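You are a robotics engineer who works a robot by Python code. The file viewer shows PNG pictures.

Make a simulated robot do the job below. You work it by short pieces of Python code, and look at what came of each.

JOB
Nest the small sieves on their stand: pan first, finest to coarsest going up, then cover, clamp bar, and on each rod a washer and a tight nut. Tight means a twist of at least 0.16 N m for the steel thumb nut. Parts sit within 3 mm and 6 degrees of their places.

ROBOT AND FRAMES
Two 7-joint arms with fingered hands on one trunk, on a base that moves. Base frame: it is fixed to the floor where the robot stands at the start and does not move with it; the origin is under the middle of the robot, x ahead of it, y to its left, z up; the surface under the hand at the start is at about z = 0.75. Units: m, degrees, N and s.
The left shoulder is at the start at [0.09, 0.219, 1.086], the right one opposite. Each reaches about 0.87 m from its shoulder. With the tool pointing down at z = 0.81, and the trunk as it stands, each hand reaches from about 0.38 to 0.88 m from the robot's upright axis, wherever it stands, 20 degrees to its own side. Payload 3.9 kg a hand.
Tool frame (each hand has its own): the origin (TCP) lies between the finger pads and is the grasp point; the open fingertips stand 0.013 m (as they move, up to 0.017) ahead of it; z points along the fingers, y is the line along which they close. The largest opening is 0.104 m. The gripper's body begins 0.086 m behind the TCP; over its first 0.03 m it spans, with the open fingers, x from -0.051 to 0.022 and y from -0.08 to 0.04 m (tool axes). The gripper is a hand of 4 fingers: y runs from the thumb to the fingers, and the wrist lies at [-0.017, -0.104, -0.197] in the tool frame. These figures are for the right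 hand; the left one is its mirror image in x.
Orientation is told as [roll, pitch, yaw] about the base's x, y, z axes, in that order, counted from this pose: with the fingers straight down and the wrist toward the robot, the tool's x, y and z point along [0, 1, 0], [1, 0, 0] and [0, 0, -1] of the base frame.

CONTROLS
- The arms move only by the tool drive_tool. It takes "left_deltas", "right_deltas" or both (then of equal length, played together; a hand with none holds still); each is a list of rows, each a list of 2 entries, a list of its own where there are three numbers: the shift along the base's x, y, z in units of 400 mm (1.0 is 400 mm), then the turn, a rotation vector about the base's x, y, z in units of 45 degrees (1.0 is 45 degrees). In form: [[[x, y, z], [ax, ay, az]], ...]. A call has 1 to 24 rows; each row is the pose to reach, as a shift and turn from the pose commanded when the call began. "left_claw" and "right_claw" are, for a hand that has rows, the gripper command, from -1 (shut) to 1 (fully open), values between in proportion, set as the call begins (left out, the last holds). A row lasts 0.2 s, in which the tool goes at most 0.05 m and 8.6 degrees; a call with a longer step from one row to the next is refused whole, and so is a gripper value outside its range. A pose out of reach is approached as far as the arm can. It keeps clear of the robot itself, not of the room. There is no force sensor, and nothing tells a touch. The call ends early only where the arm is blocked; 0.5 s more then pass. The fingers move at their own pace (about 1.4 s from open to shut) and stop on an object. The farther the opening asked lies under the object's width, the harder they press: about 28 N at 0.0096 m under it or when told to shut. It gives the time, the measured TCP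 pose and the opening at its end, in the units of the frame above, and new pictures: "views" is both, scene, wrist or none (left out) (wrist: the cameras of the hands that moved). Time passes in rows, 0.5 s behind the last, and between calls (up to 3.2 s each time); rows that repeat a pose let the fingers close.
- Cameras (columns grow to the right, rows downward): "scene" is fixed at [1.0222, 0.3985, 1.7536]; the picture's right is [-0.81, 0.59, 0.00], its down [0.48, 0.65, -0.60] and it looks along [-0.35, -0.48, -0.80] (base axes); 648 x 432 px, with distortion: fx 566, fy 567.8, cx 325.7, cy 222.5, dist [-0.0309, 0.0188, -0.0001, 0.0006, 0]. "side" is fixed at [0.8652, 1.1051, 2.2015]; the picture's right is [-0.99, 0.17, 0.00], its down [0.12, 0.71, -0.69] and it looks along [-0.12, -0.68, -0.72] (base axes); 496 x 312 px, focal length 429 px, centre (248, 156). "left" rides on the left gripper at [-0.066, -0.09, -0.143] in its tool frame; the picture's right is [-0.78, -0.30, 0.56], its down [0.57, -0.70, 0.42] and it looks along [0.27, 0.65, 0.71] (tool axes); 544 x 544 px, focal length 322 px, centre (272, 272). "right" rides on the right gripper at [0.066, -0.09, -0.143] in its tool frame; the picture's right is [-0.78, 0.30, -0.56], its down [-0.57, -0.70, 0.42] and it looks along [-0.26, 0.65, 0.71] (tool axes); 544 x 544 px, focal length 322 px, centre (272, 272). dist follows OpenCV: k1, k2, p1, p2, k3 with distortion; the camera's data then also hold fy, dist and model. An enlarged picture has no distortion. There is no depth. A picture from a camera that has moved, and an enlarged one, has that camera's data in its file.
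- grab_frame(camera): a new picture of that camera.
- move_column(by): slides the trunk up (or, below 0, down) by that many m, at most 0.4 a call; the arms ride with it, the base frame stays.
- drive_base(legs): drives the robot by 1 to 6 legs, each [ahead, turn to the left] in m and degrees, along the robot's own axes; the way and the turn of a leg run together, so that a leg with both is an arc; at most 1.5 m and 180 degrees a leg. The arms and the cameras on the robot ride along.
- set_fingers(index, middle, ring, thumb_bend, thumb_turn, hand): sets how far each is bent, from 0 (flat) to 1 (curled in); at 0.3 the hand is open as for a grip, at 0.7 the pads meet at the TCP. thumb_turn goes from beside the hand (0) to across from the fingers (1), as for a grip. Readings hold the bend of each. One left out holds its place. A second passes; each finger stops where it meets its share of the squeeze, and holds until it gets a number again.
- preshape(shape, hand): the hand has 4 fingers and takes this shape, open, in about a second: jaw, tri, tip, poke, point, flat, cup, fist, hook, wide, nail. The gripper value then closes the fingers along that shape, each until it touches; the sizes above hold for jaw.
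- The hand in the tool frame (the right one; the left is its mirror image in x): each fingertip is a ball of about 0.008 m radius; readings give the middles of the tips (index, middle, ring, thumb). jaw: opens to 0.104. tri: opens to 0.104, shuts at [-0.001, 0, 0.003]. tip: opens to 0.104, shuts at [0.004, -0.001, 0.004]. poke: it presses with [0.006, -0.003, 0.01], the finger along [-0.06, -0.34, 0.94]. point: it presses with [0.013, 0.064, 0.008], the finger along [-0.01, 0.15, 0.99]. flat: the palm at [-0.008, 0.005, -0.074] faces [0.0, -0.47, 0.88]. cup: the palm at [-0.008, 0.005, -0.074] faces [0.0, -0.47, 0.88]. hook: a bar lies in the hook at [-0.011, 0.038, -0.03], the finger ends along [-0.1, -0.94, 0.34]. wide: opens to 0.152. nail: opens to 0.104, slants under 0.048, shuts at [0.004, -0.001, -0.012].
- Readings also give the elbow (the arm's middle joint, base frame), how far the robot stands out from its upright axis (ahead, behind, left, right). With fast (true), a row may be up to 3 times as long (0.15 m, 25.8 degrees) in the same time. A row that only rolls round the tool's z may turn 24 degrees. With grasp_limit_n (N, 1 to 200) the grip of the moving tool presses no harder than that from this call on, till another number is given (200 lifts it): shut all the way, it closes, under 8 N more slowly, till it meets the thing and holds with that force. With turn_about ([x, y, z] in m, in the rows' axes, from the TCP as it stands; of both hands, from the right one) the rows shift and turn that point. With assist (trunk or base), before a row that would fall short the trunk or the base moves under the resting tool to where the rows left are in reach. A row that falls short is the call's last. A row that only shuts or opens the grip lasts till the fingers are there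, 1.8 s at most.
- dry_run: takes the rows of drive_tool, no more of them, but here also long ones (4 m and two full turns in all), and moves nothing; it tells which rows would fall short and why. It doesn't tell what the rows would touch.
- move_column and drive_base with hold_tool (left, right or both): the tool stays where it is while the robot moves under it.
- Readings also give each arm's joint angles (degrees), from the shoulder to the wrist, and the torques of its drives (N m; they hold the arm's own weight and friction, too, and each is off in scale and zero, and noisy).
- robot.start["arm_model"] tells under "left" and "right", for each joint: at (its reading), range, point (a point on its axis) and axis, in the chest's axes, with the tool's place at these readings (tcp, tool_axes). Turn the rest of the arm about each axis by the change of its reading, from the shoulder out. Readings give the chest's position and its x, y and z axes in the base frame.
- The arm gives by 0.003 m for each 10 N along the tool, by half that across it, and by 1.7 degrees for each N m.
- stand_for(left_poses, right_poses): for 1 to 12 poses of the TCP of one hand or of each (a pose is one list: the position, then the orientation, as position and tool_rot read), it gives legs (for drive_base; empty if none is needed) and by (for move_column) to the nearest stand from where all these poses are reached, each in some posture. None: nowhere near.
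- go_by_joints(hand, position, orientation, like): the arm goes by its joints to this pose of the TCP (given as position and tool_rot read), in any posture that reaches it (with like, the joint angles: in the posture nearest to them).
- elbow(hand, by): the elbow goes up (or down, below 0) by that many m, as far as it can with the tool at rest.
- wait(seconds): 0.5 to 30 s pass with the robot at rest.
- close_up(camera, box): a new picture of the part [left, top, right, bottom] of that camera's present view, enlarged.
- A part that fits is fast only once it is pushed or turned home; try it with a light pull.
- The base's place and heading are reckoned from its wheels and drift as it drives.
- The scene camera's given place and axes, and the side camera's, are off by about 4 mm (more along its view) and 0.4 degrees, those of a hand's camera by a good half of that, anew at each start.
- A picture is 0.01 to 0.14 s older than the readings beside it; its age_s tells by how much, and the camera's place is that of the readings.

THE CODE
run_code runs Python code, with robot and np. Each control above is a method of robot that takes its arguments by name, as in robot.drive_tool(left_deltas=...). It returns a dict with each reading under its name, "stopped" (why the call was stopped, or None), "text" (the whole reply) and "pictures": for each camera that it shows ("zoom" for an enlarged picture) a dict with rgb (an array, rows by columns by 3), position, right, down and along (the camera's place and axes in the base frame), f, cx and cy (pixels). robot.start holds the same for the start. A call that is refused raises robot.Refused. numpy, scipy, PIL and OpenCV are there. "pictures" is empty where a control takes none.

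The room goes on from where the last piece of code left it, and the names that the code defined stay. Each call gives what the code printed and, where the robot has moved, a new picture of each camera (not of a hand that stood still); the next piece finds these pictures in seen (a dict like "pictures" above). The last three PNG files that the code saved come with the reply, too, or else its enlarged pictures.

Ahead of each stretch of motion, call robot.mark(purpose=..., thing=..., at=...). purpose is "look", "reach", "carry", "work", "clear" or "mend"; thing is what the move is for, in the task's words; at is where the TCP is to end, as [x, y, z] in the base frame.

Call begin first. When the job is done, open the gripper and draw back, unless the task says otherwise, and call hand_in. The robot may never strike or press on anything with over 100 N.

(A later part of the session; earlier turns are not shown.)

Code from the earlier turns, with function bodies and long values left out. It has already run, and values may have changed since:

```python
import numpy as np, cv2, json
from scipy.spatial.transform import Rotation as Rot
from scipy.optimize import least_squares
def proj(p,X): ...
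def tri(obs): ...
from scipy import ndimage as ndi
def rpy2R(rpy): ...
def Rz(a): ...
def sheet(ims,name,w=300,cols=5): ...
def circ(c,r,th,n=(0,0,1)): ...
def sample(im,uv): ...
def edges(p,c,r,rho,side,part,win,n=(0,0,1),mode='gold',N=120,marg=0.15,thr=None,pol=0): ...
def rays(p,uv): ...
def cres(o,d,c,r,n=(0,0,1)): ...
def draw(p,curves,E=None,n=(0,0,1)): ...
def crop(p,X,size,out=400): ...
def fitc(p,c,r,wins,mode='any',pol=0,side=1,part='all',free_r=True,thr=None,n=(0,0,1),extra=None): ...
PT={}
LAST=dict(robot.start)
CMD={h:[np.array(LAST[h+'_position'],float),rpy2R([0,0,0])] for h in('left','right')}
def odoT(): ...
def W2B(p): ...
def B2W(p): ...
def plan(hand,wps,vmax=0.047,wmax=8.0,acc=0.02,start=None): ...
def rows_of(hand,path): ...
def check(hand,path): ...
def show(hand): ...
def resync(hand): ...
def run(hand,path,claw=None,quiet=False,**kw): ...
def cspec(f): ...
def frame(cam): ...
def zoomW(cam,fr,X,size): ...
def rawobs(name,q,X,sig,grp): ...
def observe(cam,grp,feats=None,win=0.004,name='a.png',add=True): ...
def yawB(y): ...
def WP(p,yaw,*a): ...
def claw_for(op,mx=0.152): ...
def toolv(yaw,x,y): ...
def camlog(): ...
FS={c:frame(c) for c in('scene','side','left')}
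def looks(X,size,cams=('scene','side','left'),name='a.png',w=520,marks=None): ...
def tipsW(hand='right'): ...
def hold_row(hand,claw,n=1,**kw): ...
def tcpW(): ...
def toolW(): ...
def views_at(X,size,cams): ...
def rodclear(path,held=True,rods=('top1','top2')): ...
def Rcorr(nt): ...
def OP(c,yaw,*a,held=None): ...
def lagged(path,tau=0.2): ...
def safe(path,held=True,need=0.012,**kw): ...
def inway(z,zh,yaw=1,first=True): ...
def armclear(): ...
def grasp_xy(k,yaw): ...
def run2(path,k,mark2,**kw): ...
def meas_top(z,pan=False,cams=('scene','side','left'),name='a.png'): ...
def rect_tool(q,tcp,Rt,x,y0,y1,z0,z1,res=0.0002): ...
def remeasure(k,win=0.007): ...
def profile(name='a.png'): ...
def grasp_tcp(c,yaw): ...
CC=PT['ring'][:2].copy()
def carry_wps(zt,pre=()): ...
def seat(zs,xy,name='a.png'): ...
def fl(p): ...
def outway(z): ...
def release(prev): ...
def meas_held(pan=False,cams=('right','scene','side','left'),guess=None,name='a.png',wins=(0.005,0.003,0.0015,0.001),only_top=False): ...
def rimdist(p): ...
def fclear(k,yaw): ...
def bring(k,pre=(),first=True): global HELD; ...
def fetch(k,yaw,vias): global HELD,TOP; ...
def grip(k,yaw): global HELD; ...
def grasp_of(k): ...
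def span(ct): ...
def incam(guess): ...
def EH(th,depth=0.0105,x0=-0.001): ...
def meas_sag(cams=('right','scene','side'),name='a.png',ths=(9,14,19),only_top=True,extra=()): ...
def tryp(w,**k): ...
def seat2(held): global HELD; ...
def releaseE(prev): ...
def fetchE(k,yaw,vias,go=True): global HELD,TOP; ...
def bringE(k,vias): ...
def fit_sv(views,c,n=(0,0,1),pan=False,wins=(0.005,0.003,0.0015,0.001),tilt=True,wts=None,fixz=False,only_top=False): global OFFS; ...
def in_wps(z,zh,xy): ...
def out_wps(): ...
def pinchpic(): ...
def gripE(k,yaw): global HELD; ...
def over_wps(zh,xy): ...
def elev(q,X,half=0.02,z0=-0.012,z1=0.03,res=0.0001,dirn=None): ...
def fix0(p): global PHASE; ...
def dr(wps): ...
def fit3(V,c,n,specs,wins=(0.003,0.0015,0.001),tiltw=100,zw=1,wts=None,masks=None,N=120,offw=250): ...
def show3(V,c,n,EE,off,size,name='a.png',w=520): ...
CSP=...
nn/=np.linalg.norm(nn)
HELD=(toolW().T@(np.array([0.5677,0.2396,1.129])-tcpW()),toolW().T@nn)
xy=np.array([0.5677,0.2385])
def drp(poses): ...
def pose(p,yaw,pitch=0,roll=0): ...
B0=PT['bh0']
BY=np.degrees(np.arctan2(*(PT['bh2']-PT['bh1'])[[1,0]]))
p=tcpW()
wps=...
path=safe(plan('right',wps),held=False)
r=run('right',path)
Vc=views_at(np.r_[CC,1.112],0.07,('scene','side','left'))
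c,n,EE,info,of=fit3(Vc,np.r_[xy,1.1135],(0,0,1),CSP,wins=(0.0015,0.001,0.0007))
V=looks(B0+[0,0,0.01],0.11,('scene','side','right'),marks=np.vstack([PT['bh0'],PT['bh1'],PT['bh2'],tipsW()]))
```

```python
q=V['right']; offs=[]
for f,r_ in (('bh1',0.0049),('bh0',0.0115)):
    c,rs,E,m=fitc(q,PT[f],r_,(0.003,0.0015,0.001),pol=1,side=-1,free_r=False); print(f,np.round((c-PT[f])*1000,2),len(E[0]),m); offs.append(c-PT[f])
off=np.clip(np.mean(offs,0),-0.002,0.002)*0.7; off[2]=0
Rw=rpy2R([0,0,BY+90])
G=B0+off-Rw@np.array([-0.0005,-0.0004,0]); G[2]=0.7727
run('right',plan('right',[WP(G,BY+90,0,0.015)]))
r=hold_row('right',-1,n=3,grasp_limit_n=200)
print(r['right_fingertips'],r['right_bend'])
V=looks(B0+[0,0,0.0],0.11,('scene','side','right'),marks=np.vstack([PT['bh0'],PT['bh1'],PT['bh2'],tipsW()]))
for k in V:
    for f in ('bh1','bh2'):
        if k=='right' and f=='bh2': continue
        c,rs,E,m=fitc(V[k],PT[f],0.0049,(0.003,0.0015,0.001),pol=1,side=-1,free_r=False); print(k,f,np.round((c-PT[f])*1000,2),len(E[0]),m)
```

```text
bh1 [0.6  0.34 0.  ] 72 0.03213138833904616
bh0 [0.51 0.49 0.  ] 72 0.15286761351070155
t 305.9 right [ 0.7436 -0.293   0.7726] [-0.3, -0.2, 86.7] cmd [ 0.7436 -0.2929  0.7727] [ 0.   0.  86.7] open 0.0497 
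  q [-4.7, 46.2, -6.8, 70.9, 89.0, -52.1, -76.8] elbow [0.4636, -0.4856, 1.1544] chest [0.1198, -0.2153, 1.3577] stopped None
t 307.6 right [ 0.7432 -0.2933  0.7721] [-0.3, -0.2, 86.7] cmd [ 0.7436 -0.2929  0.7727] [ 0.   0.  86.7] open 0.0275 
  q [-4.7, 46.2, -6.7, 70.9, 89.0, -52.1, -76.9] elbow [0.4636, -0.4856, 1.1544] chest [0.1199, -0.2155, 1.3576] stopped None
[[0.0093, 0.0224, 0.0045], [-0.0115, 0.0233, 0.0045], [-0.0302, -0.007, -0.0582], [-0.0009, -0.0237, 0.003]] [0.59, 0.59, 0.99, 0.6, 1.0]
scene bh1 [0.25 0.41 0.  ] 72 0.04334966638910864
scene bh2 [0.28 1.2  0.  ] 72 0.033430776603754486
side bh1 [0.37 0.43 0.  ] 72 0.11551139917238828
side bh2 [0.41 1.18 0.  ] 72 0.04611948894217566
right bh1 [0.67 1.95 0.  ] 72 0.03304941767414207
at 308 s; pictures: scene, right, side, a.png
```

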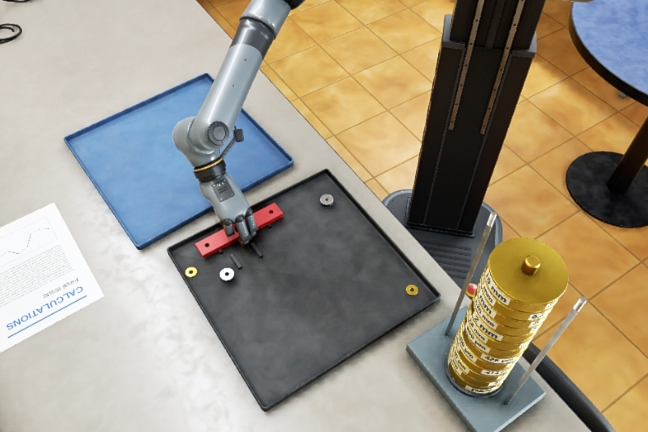

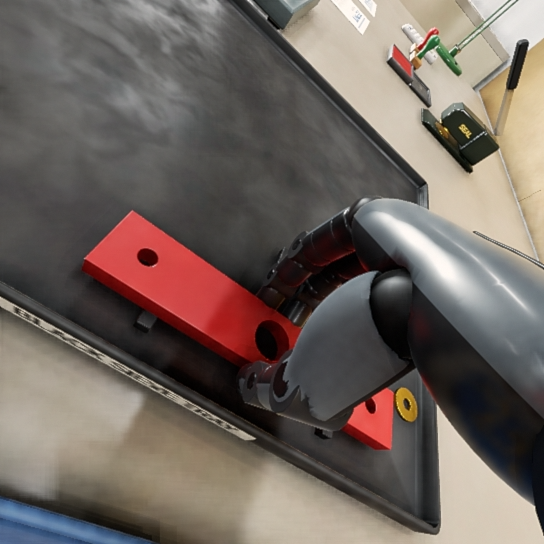

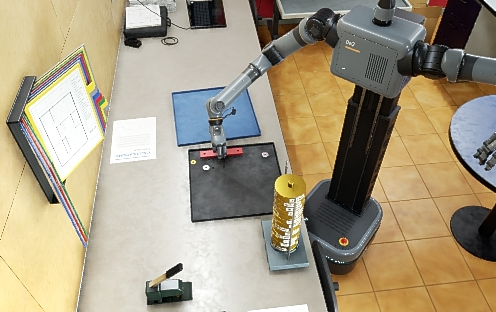

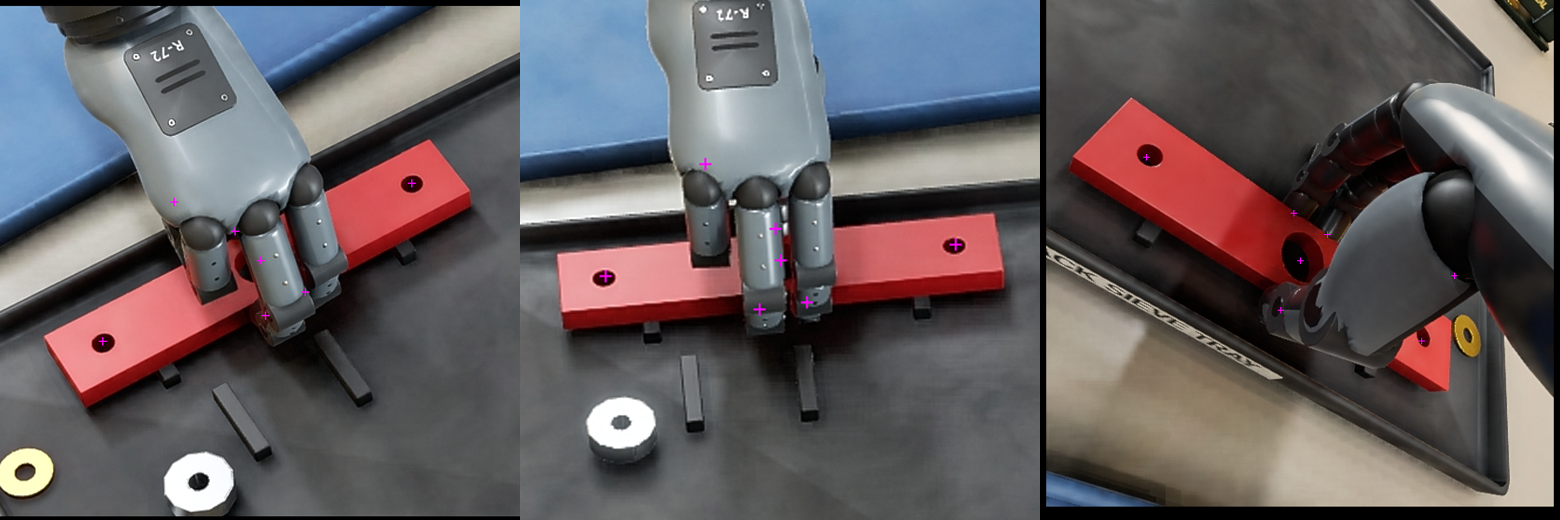

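```python
def holes_tool():
    """rod holes of the held bar as the hand camera sees them, in the measured tool frame"""
    fr=frame('right'); out=[]
    for h in HB:
        X=tcpW()+toolW()@h; q=zoomW('right',fr,X,0.012)
        c,rs,E,m=fitc(q,X,0.0049,(0.004,0.002,0.001,0.0006),pol=1,side=-1,free_r=False)
        u=proj(dict(q),c)[0]; d=rays(q,u[None])[0]; out.append(np.round(np.array([d@q['right'],d@q['down']])/(d@q['along']),4).tolist()+[len(E[0]),round(m,2)])
    return out
HB=[toolW().T@(PT['bh1']+[0.0003,0.0004,0]-tcpW()),toolW().T@(PT['bh2']+[0.0003,0.0012,0]-tcpW())]; print(HB)
h0=holes_tool(); print(h0)
def barclear(path):
    best=9
    for p,Rm in path+lagged(path):
        for t in np.linspace(-0.13,1.13,22):
            X=B2W(p+Rm@(HB[0]*(1-t)+HB[1]*t+[0,0,0.012]))
            for rd in('top1','top2'):
                T=PT[rd]; best=min(best,max(np.hypot(*(X-T)[:2])-0.024,X[2]-T[2]))
            best=min(best,max(np.hypot(*(X[:2]-CC))-0.072,X[2]-1.135))
    return best
SY=np.degrees(np.arctan2(*(PT['top2']-PT['top1'])[[1,0]]))-90; print('stand yaw',SY)
p=tcpW()
wpsB=[WP(p+[0,0,0.012],BY+90,0.003,0.006),WP(p+[0,0.003,0.08],BY+88,0.03,0.03),WP([0.735,-0.08,1.16],45,0.1,0.04),WP([0.63,0.17,1.195],8,0.05,0.04),WP([CC[0],CC[1],1.19],SY,0.012,0.025),WP([CC[0],CC[1],1.174],SY,0,0.012)]
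path=safe(plan('right',wpsB),held=False,need=0.008); print('bar clearance',barclear(path))
robot.mark(purpose='carry',thing='clamp bar',at=fl([CC[0],CC[1],1.126]))
r=run('right',path[:5]); print(r['right_fingertips']); print(holes_tool())
rest=path[5:]
```

```text
[array([ 0.0776, -0.0003, -0.0002]), array([-0.0783,  0.0005, -0.0002])]
[[-0.3858, -0.0456, 72, np.float64(0.08)], [0.3064, 0.4147, 54, np.float64(0.04)]]
stand yaw -3.1785552798121586
25 rows; clear (0.0402, 'top1', 20, 13) (0.0373, 'top1', 21, 13) every row is in reach
bar clearance 0.011927884728112348
t 309.3 right [ 0.7432 -0.2765  0.872 ] [0.0, -0.1, 82.1] cmd [ 0.7432 -0.2764  0.8732] [ 0.  0. 82.] open 0.0273 
  q [-14.9, 55.8, -1.7, 94.1, 85.5, -51.0, -54.4] elbow [0.4527, -0.5378, 1.1955] chest [0.1198, -0.2164, 1.3576] stopped None
[[0.0092, 0.0225, 0.0047], [-0.0115, 0.0233, 0.0045], [-0.0302, -0.0035, -0.0656], [-0.0014, -0.0236, 0.0033]]
[[-0.3858, -0.0452, 72, np.float64(0.03)], [0.3069, 0.4145, 56, np.float64(0.09)]]
at 309 s; pictures: scene, right, side, 1039_zoom.png, 1043_zoom.png, 1044_zoom.png
```

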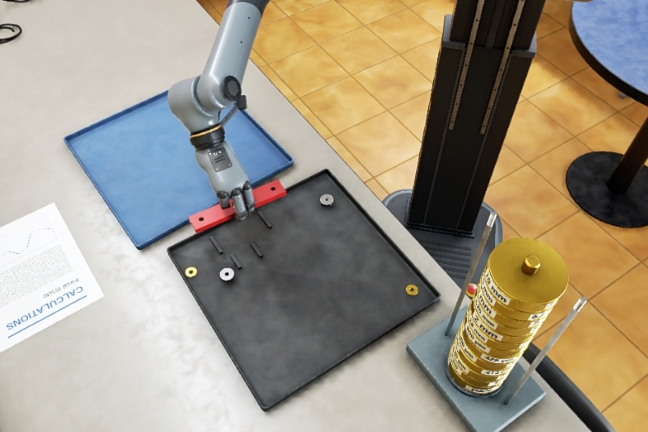

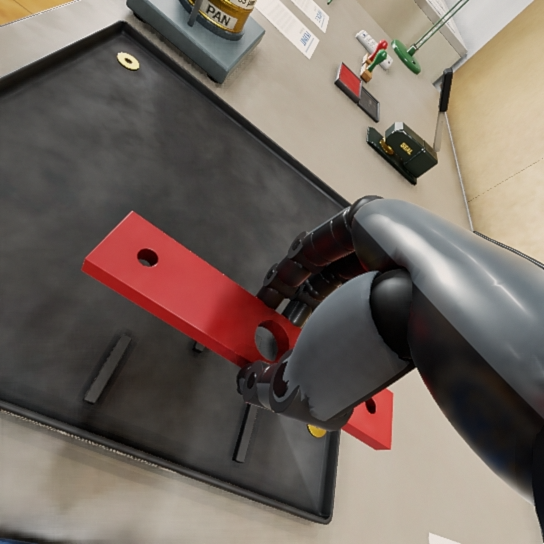

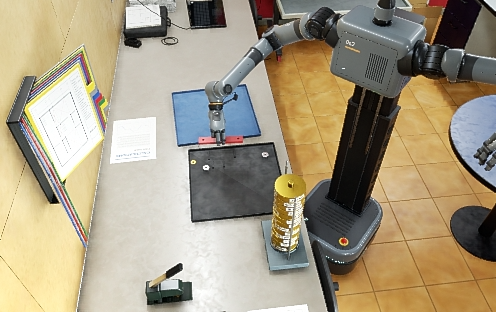

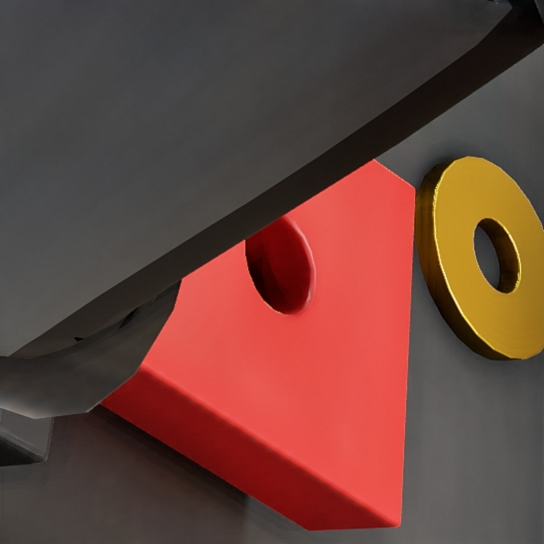

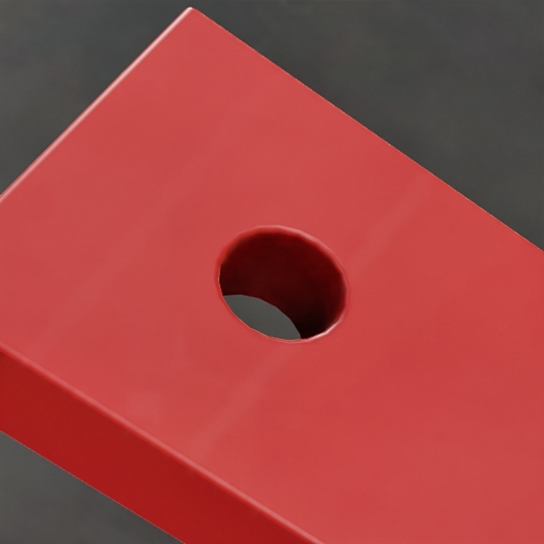

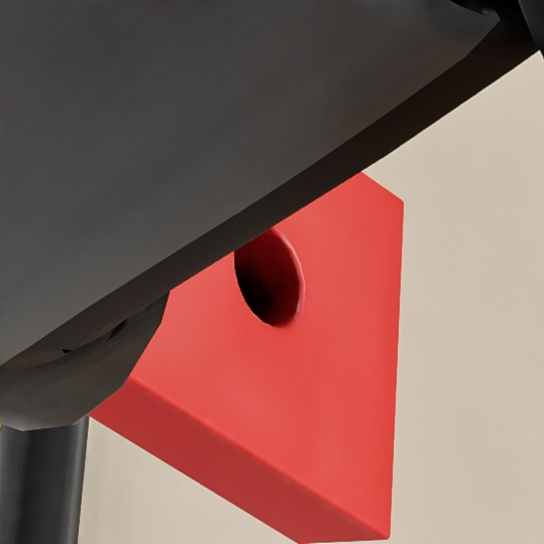

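```python
RV={}; ims=[]
for rd in ('top1','top2'):
    RV[rd]=views_at(PT[rd]-[0,0,0.008],0.02,('scene','side','left'))
    for k,q in RV[rd].items():
        im=q['rgb'].copy()
        for r_,dz in ((0.004,-0.001),(0.004,-0.027)):
            for u in proj(q,circ(PT[rd]+[0,0,dz],r_,np.linspace(0,2*np.pi,17))[0]): cv2.circle(im,(int(u[0]*16),int(u[1]*16)),8,(255,0,255),-1,cv2.LINE_AA,4)
        ims.append(crop(dict(q,rgb=im),PT[rd]-[0,0,0.01],0.02,500))
sheet(ims,'a.png',500,3)
```

```text
at 309 s; pictures: a.png
```

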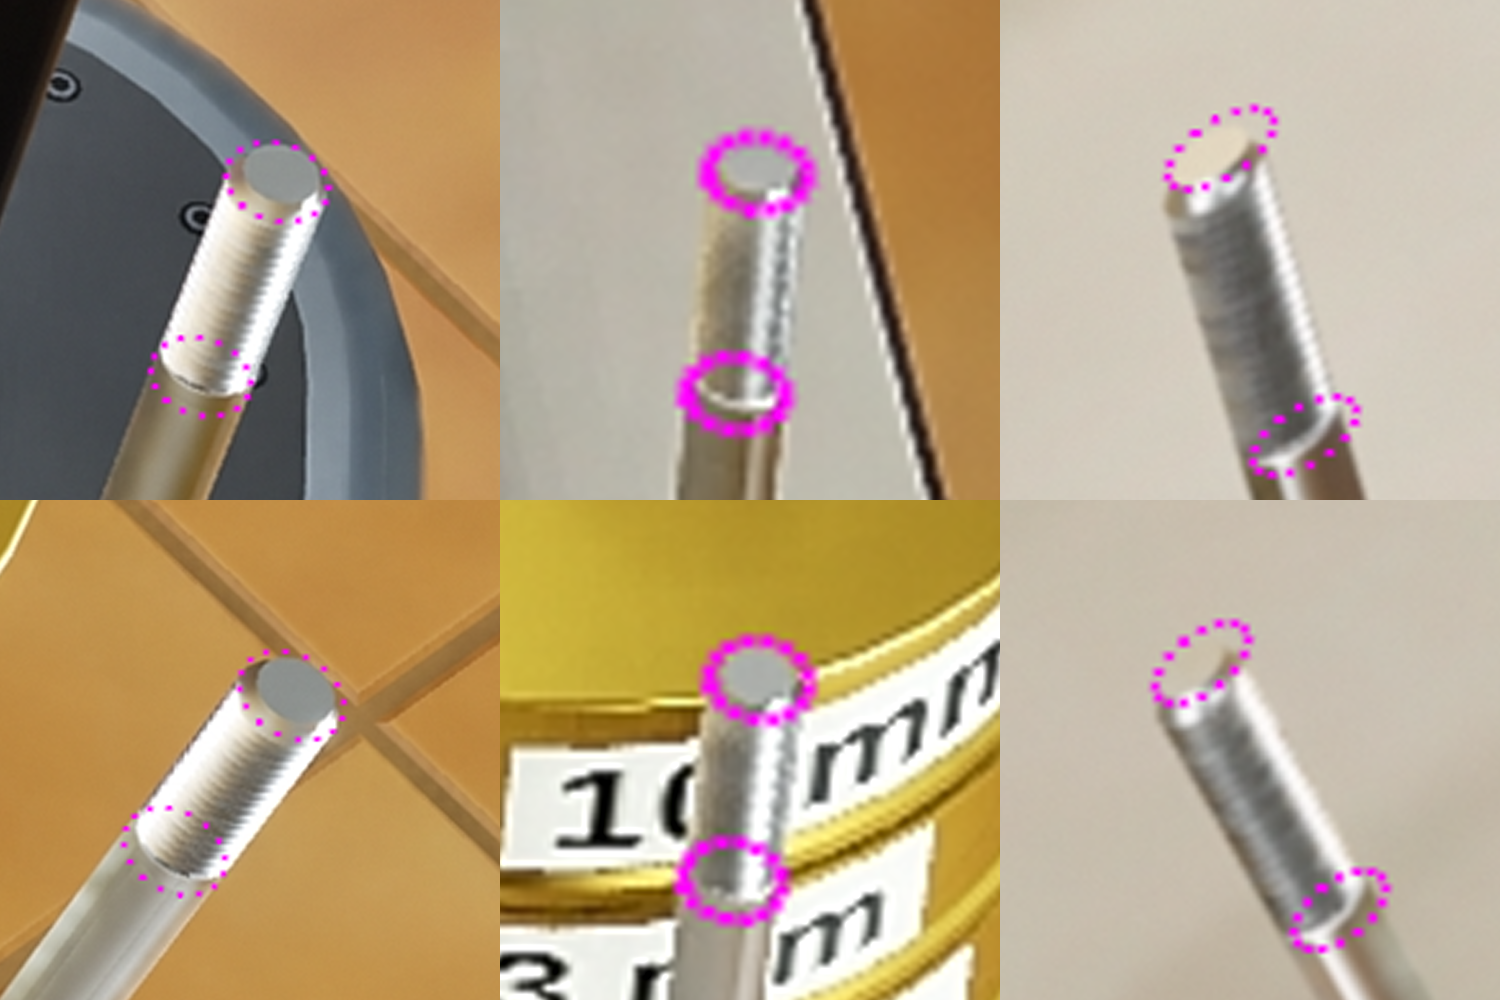

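```python
RT={}
for rd in RV:
    ob=[]
    for k in ('scene','side'):
        c,rs,E,m=fitc(RV[rd][k],PT[rd],0.003,(0.0007,0.0005),pol=0,side=1,free_r=True); ob.append((RV[rd][k],proj(RV[rd][k],c)[0])); print(rd,k,np.round((c-PT[rd])*1000,2),np.round(rs[0]*1000,2),len(E[0]),round(m,2))
    RT[rd],e=tri(ob); print(RT[rd],np.round((RT[rd]-PT[rd])*1000,2),e)
print(check('right',rest))
r=run('right',rest); print(r['right_fingertips']); print(holes_tool(),h0)
def meas_bar(cams=('scene','side','left'),name='a.png',wins=(0.003,0.0015,0.0008,0.0005),guess=None):
    out=[]; ims=[]
    for i,h in enumerate(HB):
        X=tcpW()+toolW()@h if guess is None else guess[i]; Vv=views_at(X,0.022,cams); ob={}
        for k,q in Vv.items():
            c,rs,E,m=fitc(q,X,0.0049,wins,mode='red',pol=1,side=-1,free_r=False) if False else fitc(q,X,0.0049,wins,pol=1,side=-1,free_r=False)
            ob[k]=(q,proj(q,c)[0]); print('  ',i,k,np.round((c-X)*1000,2),len(E[0]),round(m,2))
            ims.append(crop(dict(q,rgb=draw(q,[('',c,0.0049)])),X-[0,0,0.008],0.025,500))
        Y,e=tri([ob[k] for k in ob if k in('scene','side')]); print(i,'tri',Y,np.round(np.array(e)*1000,2)); out.append(Y)
    sheet(ims,name,500,len(cams)); return out
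H=meas_bar()
```

```text
top1 scene [-0.09  0.09  0.  ] 2.96 72 0.02
top1 side [-0.26  0.16  0.  ] 2.98 61 0.12
[0.563  0.1608 1.1501] [-0.31 -0.   -0.18] [7.835635626663083e-05, 7.835635626651335e-05]
top2 scene [0.14 0.1  0.  ] 2.97 69 0.02
top2 side [0.2  0.05 0.  ] 2.99 71 0.04
[0.5721 0.3167 1.1505] [0.24 0.16 0.18] [3.8289415910163825e-05, 3.8289415909940445e-05]
every row is in reach
t 313.7 right [0.5744 0.2312 1.1743] [0.1, -0.2, -3.5] cmd [0.5735 0.232  1.174 ] [ 0.   0.  -3.7] open 0.027 
  q [71.9, 11.7, -57.5, 75.1, 30.7, -113.3, 104.7] elbow [0.5187, -0.1137, 1.2868] chest [0.1215, -0.2157, 1.3585] stopped None
[[0.0092, 0.0225, 0.0047], [-0.0115, 0.0233, 0.0045], [-0.0302, -0.0035, -0.0656], [-0.0002, -0.0229, 0.0038]]
[[-0.384, -0.0474, 67, np.float64(0.1)], [0.3063, 0.4194, 66, np.float64(0.12)]] [[-0.3858, -0.0456, 72, np.float64(0.08)], [0.3064, 0.4147, 54, np.float64(0.04)]]
   0 scene [ 1.74 -0.1   0.  ] 66 0.04
   0 side [1.64 0.5  0.  ] 72 0.07
   0 left [-2.13  0.31  0.  ] 72 0.17
0 tri [0.573  0.316  1.1736] [0.08 0.08]
   1 scene [0.33 0.15 0.  ] 72 0.02
   1 side [0. 0. 0.] 0 9
   1 left [-3.1   1.17  0.  ] 72 0.17
1 tri [0.5638 0.1604 1.1741] [0.18 0.18]
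at 314 s; pictures: scene, right, side, a.png
```

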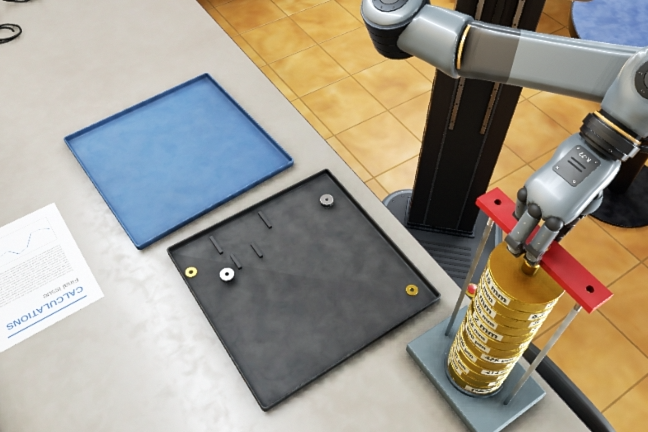

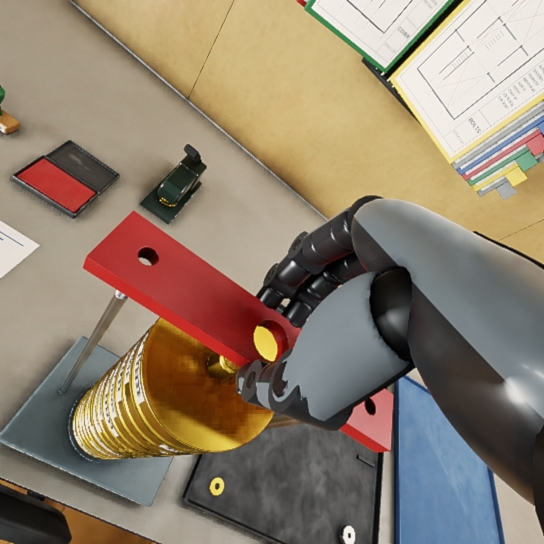

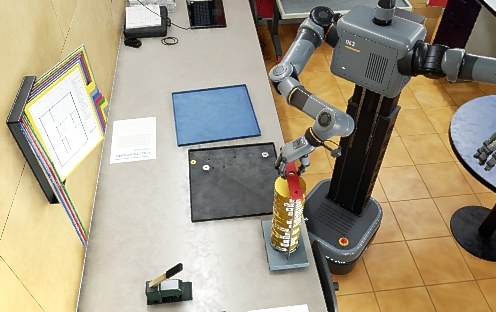

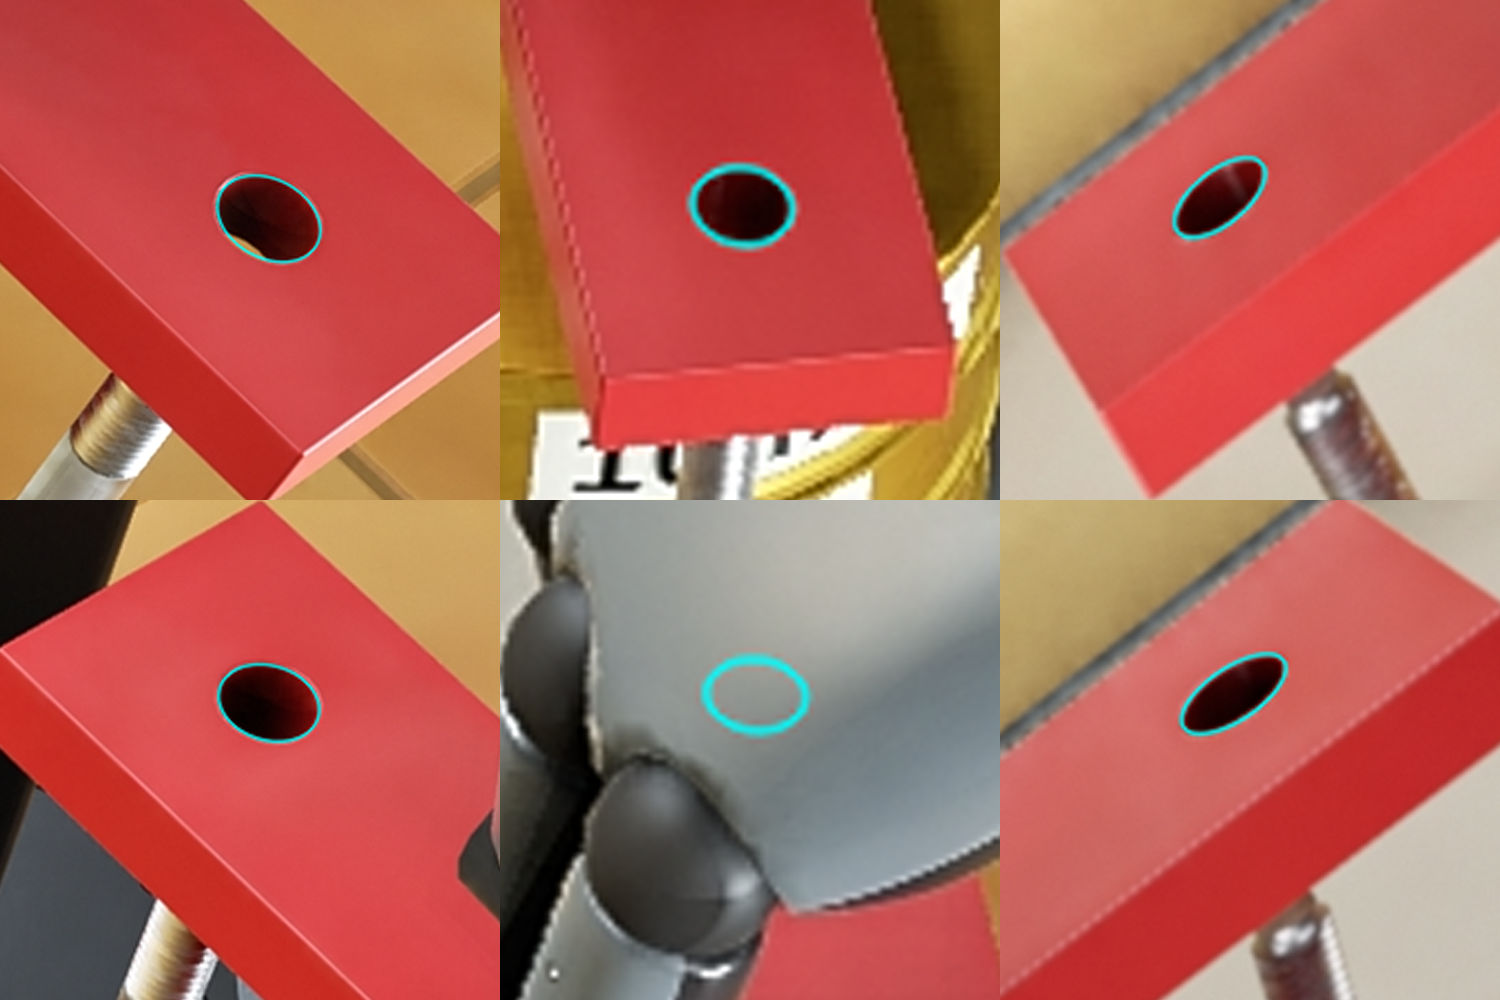

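```python
def line_edges(q,A,B,win,N=30,pol_vec=None,mode='red'):
    """edge points near the picture of the segment A-B"""
    ts=np.linspace(0,1,N); X=A[None]*(1-ts[:,None])+B[None]*ts[:,None]; u=proj(q,X); t=u[-1]-u[0]; t/=np.linalg.norm(t); nr=np.array([t[1],-t[0]])
    sc=q['f']/((X-q['position'])@q['along']); H_,W_=q['rgb'].shape[:2]; im=q.get('_f')
    if im is None: im=q['_f']=cv2.GaussianBlur(q['rgb'].astype(np.float32),(0,0),0.8)
    out=[]
    for i in range(N):
        e=u[i]
        if not(6<e[0]<W_-7 and 6<e[1]<H_-7): continue
        w=max(2.5,win*sc[i]); tt=np.arange(-w-3,w+3,0.25); col=sample(im,e+tt[:,None]*nr)
        d=np.linalg.norm(ndi.gaussian_filter1d(col,3,order=1,axis=0)*4,axis=1)/1.73
        pk=(d>=np.roll(d,1))&(d>np.roll(d,-1))&(np.abs(tt)<=w)&(d>3)
        if not pk.any(): continue
        j=(d*np.exp(-0.5*(tt/w)**2)*pk).argmax(); dl=0.5*(d[j-1]-d[j+1])/(d[j-1]-2*d[j]+d[j+1]-1e-9)
        out.append(e+(tt[j]+0.25*dl)*nr)
    return np.array(out).reshape(-1,2)
def fit_bar(c,Rb,cams=('scene','side','left'),name='a.png',wins=(0.002,0.001,0.0006)):
    """bar frame: x along the bar toward rod 2, z up, origin middle of the top face"""
    L=0.078; Vs=[]
    for k in cams:
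        fr=FS[k] if k in FS else frame(k)
        for s in(1,-1):
            if k=='side' and s==-1: continue
            Vs.append((k,s,zoomW(k,fr,c+Rb@np.array([s*0.074,0,-0.005]),0.036)))
    x=np.zeros(12); x[9:]=[0.098,0.018,0.012]
    def P(x): return c+x[:3],Rot.from_rotvec(x[3:6]*10).as_matrix()@Rb
    def segs(x,s,o):
        cc,R_=P(x); a,b,h=x[9:]; ol=R_.T@(o-cc); S=[]
        for sy in(1,-1):
            S.append(([s*0.045,sy*b,0],[s*(a-0.002),sy*b,0]))
            S.append(([s*0.06,sy*b,-h],[s*(a-0.002),sy*b,-h]) if ol[1]*sy>b+0.03 else None)
        S.append(([s*a,-b+0.002,0],[s*a,b-0.002,0])); S.append(([s*a,-b+0.002,-h],[s*a,b-0.002,-h]) if ol[0]*s>a+0.03 else None)
        return [None if g is None else (cc+R_@np.array(g[0]),cc+R_@np.array(g[1])) for g in S]
    for w in wins:
        D=[]
        for k,s,q in Vs:
            of=x[6:9] if k=='left' else np.zeros(3); cc,R_=P(x)
            eh=edges(q,cc+of+R_@[s*L,0,0],0.0049,0,-1,'all',w,R_[:,2],mode='any',pol=1,N=72)
            le=[None if g is None else line_edges(q,g[0]+of,g[1]+of,w) for g in segs(x,s,q['position'])]
            D.append((k,s,q,eh,rays(q,eh) if len(eh) else None,le,[rays(q,e) if e is not None and len(e) else None for e in le]))
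        def f(x,parts=False):
            R=[]; cc,R_=P(x)
            for k,s,q,eh,dh,le,dl in D:
                of=x[6:9] if k=='left' else np.zeros(3); o=q['position']-of; wt={'scene':1,'side':0.8,'left':0.6}[k]; r=[]
                if dh is not None: r.append(cres(o,dh,cc+R_@[s*L,0,0],0.0049,R_[:,2]))
                for g,d in zip(segs(x,s,q['position']),dl):
                    if g is None or d is None: continue
                    m=np.cross(d,g[1]-g[0]); m/=np.linalg.norm(m,axis=1)[:,None]; r.append(m@(o-g[0])*0.6)
                R.append(np.concatenate(r)*1000*wt)
            if parts: return [round(float(np.median(np.abs(r))),2) for r in R]
            r=np.concatenate(R); r=np.sign(r)*0.12*np.sqrt(np.log1p((r/0.12)**2))
            return np.concatenate([r,x[6:9]*100,(x[9:]-[0.098,0.018,0.012])*1000])
        x=least_squares(f,x,x_scale=0.001,xtol=1e-10).x
    cc,R_=P(x); print('bar',cc,'rpy',np.round(Rot.from_matrix(R_).as_euler('xyz',degrees=True),2),'left off',np.round(x[6:9]*1000,1),'size',np.round(x[9:]*1000,2),f(x,True))
    for s,rd in((1,'top2'),(-1,'top1')): print('  hole bottom - rod top (mm)',rd,np.round((cc+R_@[s*L,0,-0.012]-RT[rd])*1000,2))
    ims=[]
    for k,s,q,eh,dh,le,dl in D:
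        im=q['rgb'].copy()
        for e in [eh]+[e for e in le if e is not None]:
            for u in e: cv2.circle(im,(int(u[0]*16),int(u[1]*16)),10,(0,255,255),-1,cv2.LINE_AA,4)
        ims.append(crop(dict(q,rgb=im),cc+R_@np.array([s*0.074,0,-0.005]),0.036,480))
    sheet(ims,name,480,3)
    return cc,R_
bc,bR=fit_bar((H[0]+H[1])/2,Rot.from_euler('z',90+SY-0.3,degrees=True).as_matrix(),wins=(0.0025,0.002,0.001,0.0006))
```

```text
Traceback (most recent call last):
  File "code97", line 64, in <module>
    bc,bR=fit_bar((H[0]+H[1])/2,Rot.from_euler('z',90+SY-0.3,degrees=True).as_matrix(),wins=(0.0025,0.002,0.001,0.0006))
          ~~~~~~~^^^^^^^^^^^^^^^^^^^^^^^^^^^^^^^^^^^^^^^^^^^^^^^^^^^^^^^^^^^^^^^^^^^^^^^^^^^^^^^^^^^^^^^^^^^^^^^^^^^^^^^
  File "code97", line 53, in fit_bar
    x=least_squares(f,x,x_scale=0.001,xtol=1e-10).x
      ~~~~~~~~~~~~~^^^^^^^^^^^^^^^^^^^^^^^^^^^^^^
  File "code97", line 49, in f
    R.append(np.concatenate(r)*1000*wt)
             ~~~~~~~~~~~~~~^^^
ValueError: need at least one array to concatenate
at 314 s; pictures: 1070_zoom.png, 1071_zoom.png, 1072_zoom.png
```

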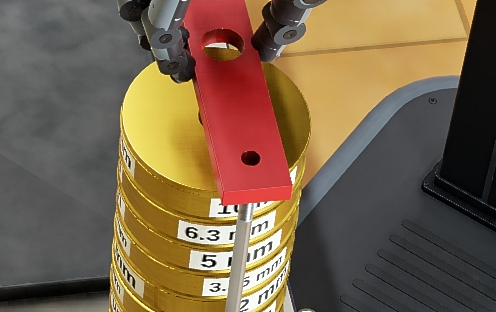

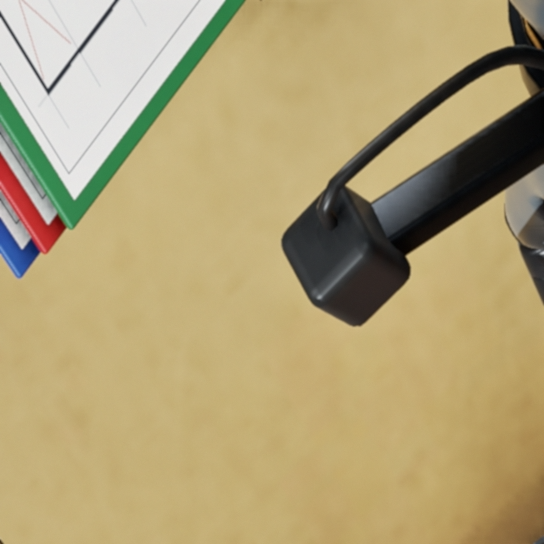

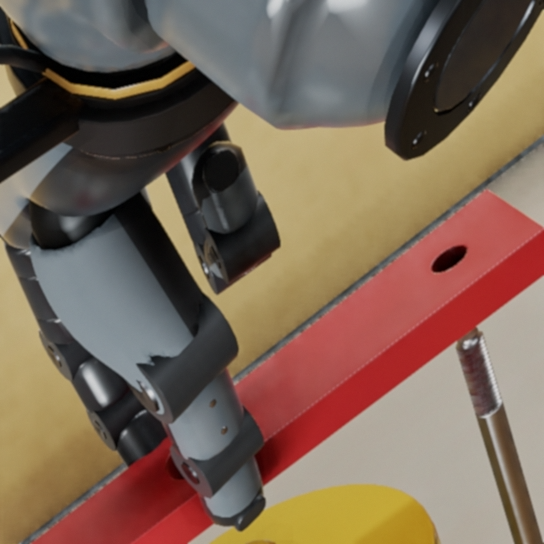

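```python
print(FS.keys())
for k in ('left','right'): FS.pop(k,None)
bc,bR=fit_bar((H[0]+H[1])/2,Rot.from_euler('z',90+SY-0.3,degrees=True).as_matrix(),wins=(0.0025,0.002,0.001,0.0006))
```

```text
dict_keys(['scene', 'side', 'left'])
bar [0.5684 0.2382 1.1737] rpy [ 0.07  0.05 86.6 ] left off [ 0.4  0.1 -1.7] size [97.75 17.88 11.55] [0.05, 0.03, 0.06, 0.04, 0.05]
  hole bottom - rod top (mm) top2 [ 0.87 -0.64 11.17]
  hole bottom - rod top (mm) top1 [ 0.8  -0.48 11.68]
at 314 s; pictures: a.png
```

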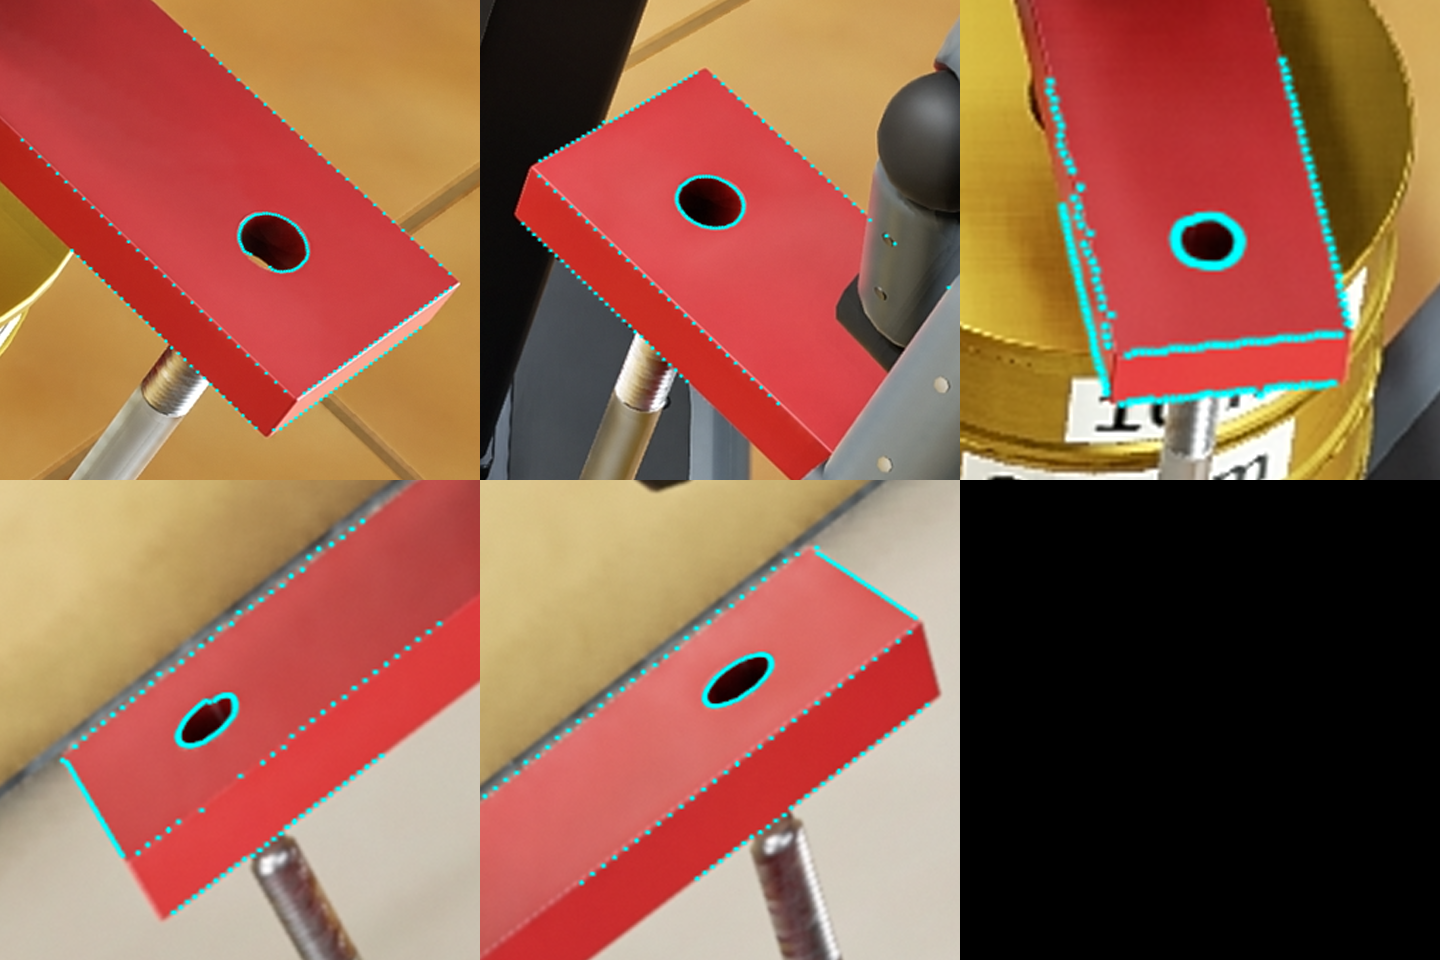

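```python
def rel(d,speed=0.005,dyaw=0,via=None,rot=None):
    p=tcpW(); Rm=CMD['right'][1]; R2=Rz(dyaw)@Rm if rot is None else odoT()[0].T@rot@odoT()[0]@Rm
    w=[(W2B(p+np.array(v)),R2,0.002,speed) for v in (via or [])]+[(W2B(p+np.array(d)),R2,0,speed)]
    return plan('right',w)
run('right',rel([-0.00083,0.00056,-0.0098],via=[[-0.00083,0.00056,-0.004]]))
bc,bR=fit_bar(bc+[-0.0008,0.0005,-0.0098],bR)
e=np.mean([bc+bR@[s*0.078,0,-0.012]-RT[rd] for s,rd in((1,'top2'),(-1,'top1'))],0); print(e)
assert np.linalg.norm(e[:2])<0.001
dz=-(e[2]+0.0135)
run('right',rel([-e[0],-e[1],dz],via=[[-e[0],-e[1],-0.001]],speed=0.004))
print(LAST['right_joint torques'],holes_tool())
bc,bR=fit_bar(bc+[-e[0],-e[1],dz],bR)
```

```text
t 315.3 right [0.5726 0.2309 1.1649] [0.1, -0.2, -3.5] cmd [0.5727 0.2325 1.1642] [ 0.   0.  -3.7] open 0.0269 
  q [72.6, 13.3, -60.4, 76.3, 34.0, -111.9, 107.3] elbow [0.5249, -0.1193, 1.2929] chest [0.1204, -0.2146, 1.3596] stopped None
bar [0.5657 0.2375 1.1642] rpy [ 0.36 -0.25 85.84] left off [ 1.3 -0.3 -0.8] size [97.8  17.82 11.6 ] [0.04, 0.03, 0.08, 0.04, 0.05]
  hole bottom - rod top (mm) top2 [-0.89 -1.27  2.05]
  hole bottom - rod top (mm) top1 [-3.   -0.97  1.74]
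[-0.0019 -0.0011  0.0019]
Traceback (most recent call last):
  File "code99", line 8, in <module>
    assert np.linalg.norm(e[:2])<0.001
           ^^^^^^^^^^^^^^^^^^^^^^^^^^^
AssertionError
at 315 s; pictures: scene, right, side, a.png
```

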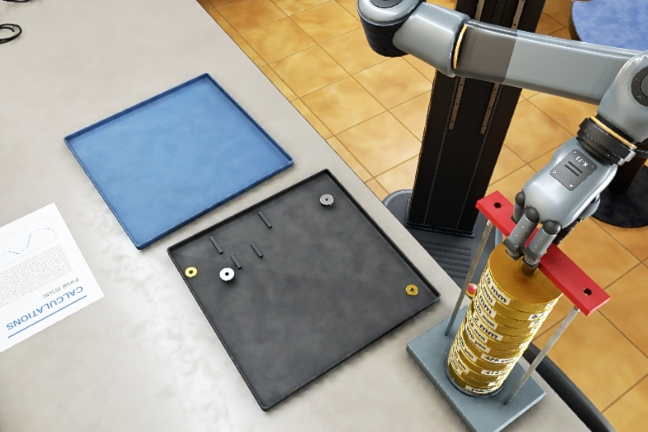

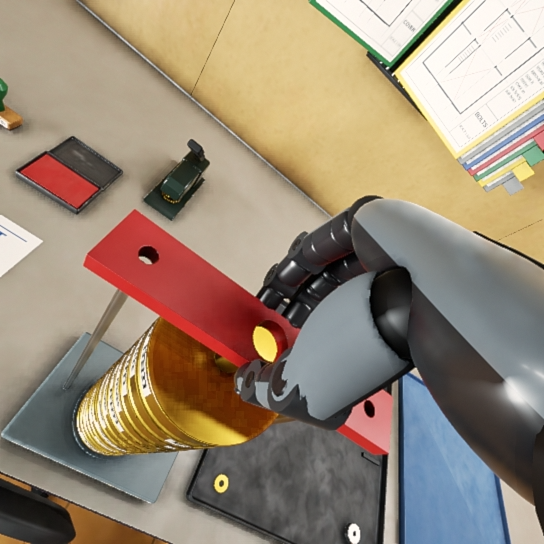

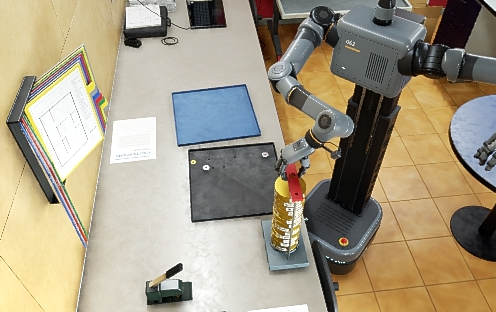

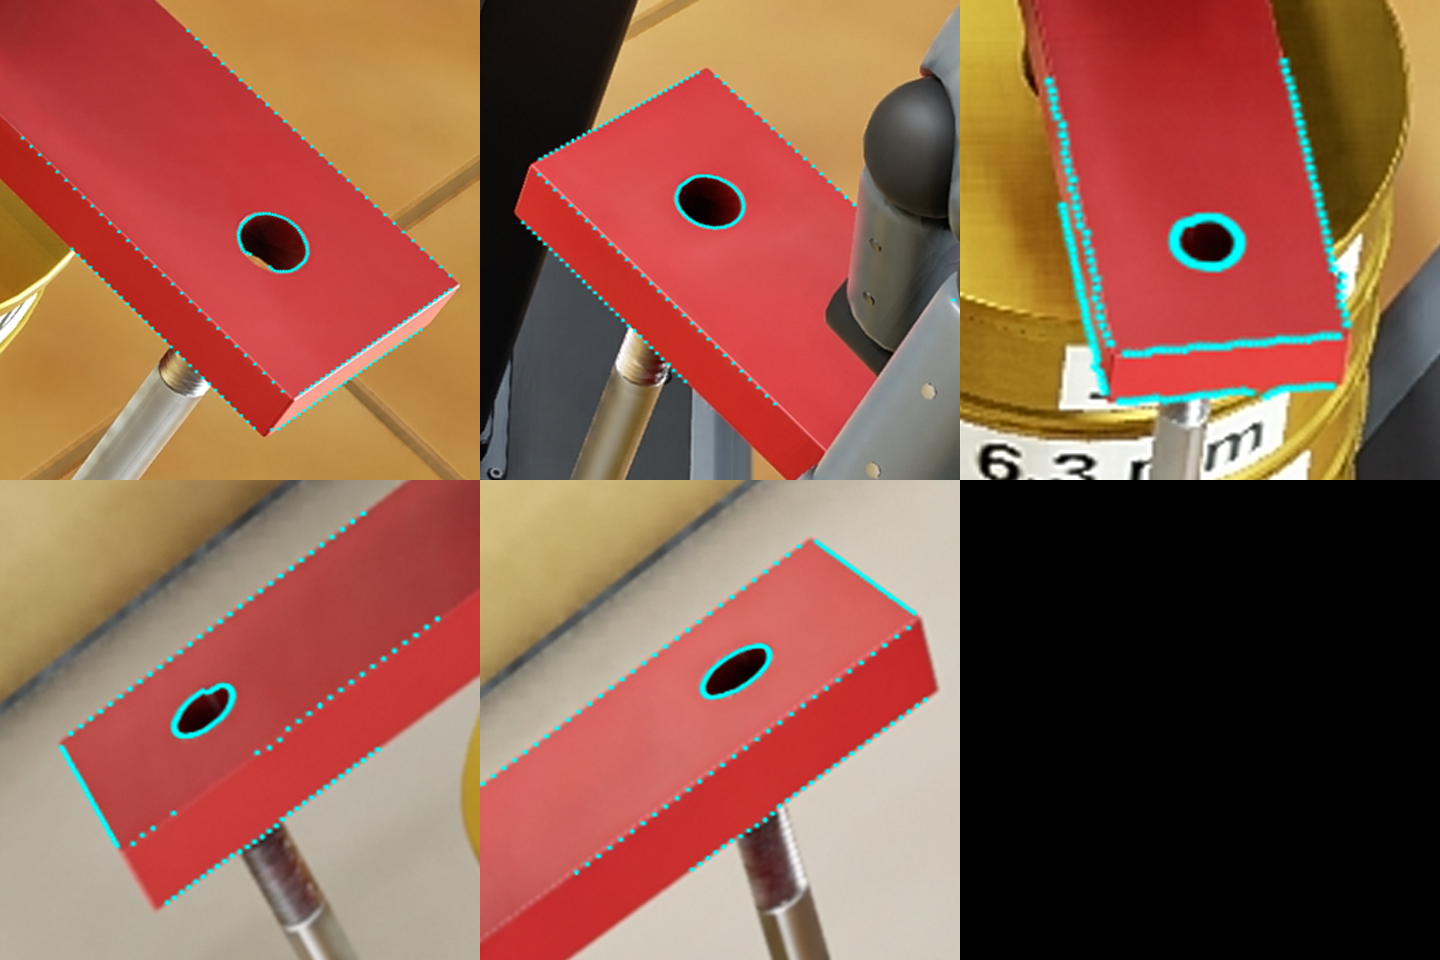

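```python
print(LAST['right_fingertips'],LAST['right_bend']); print(holes_tool(),h0)
bc,bR=fit_bar(bc,bR)
r=robot.grab_frame(camera='right'); print({k:r[k] for k in r if k in('clock','right_position','right_tool_rot','right_fingertips','right_joint angles')})
```

```text
[[0.0084, 0.0222, 0.0038], [-0.0112, 0.0224, 0.0034], [-0.0302, -0.0035, -0.0656], [0.0011, -0.0227, 0.003]] [0.59, 0.59, 1.0, 0.6, 1.0]
[[-0.3831, -0.053, 68, np.float64(0.09)], [0.3031, 0.4244, 72, np.float64(0.14)]] [[-0.3858, -0.0456, 72, np.float64(0.08)], [0.3064, 0.4147, 54, np.float64(0.04)]]
bar [0.5657 0.2375 1.1642] rpy [ 0.38 -0.25 85.85] left off [ 1.3 -0.3 -0.8] size [97.8  17.82 11.6 ] [0.04, 0.03, 0.1, 0.04, 0.05]
  hole bottom - rod top (mm) top2 [-0.9  -1.27  2.04]
  hole bottom - rod top (mm) top1 [-3.   -0.97  1.71]
{}
at 315 s; pictures: a.png
```

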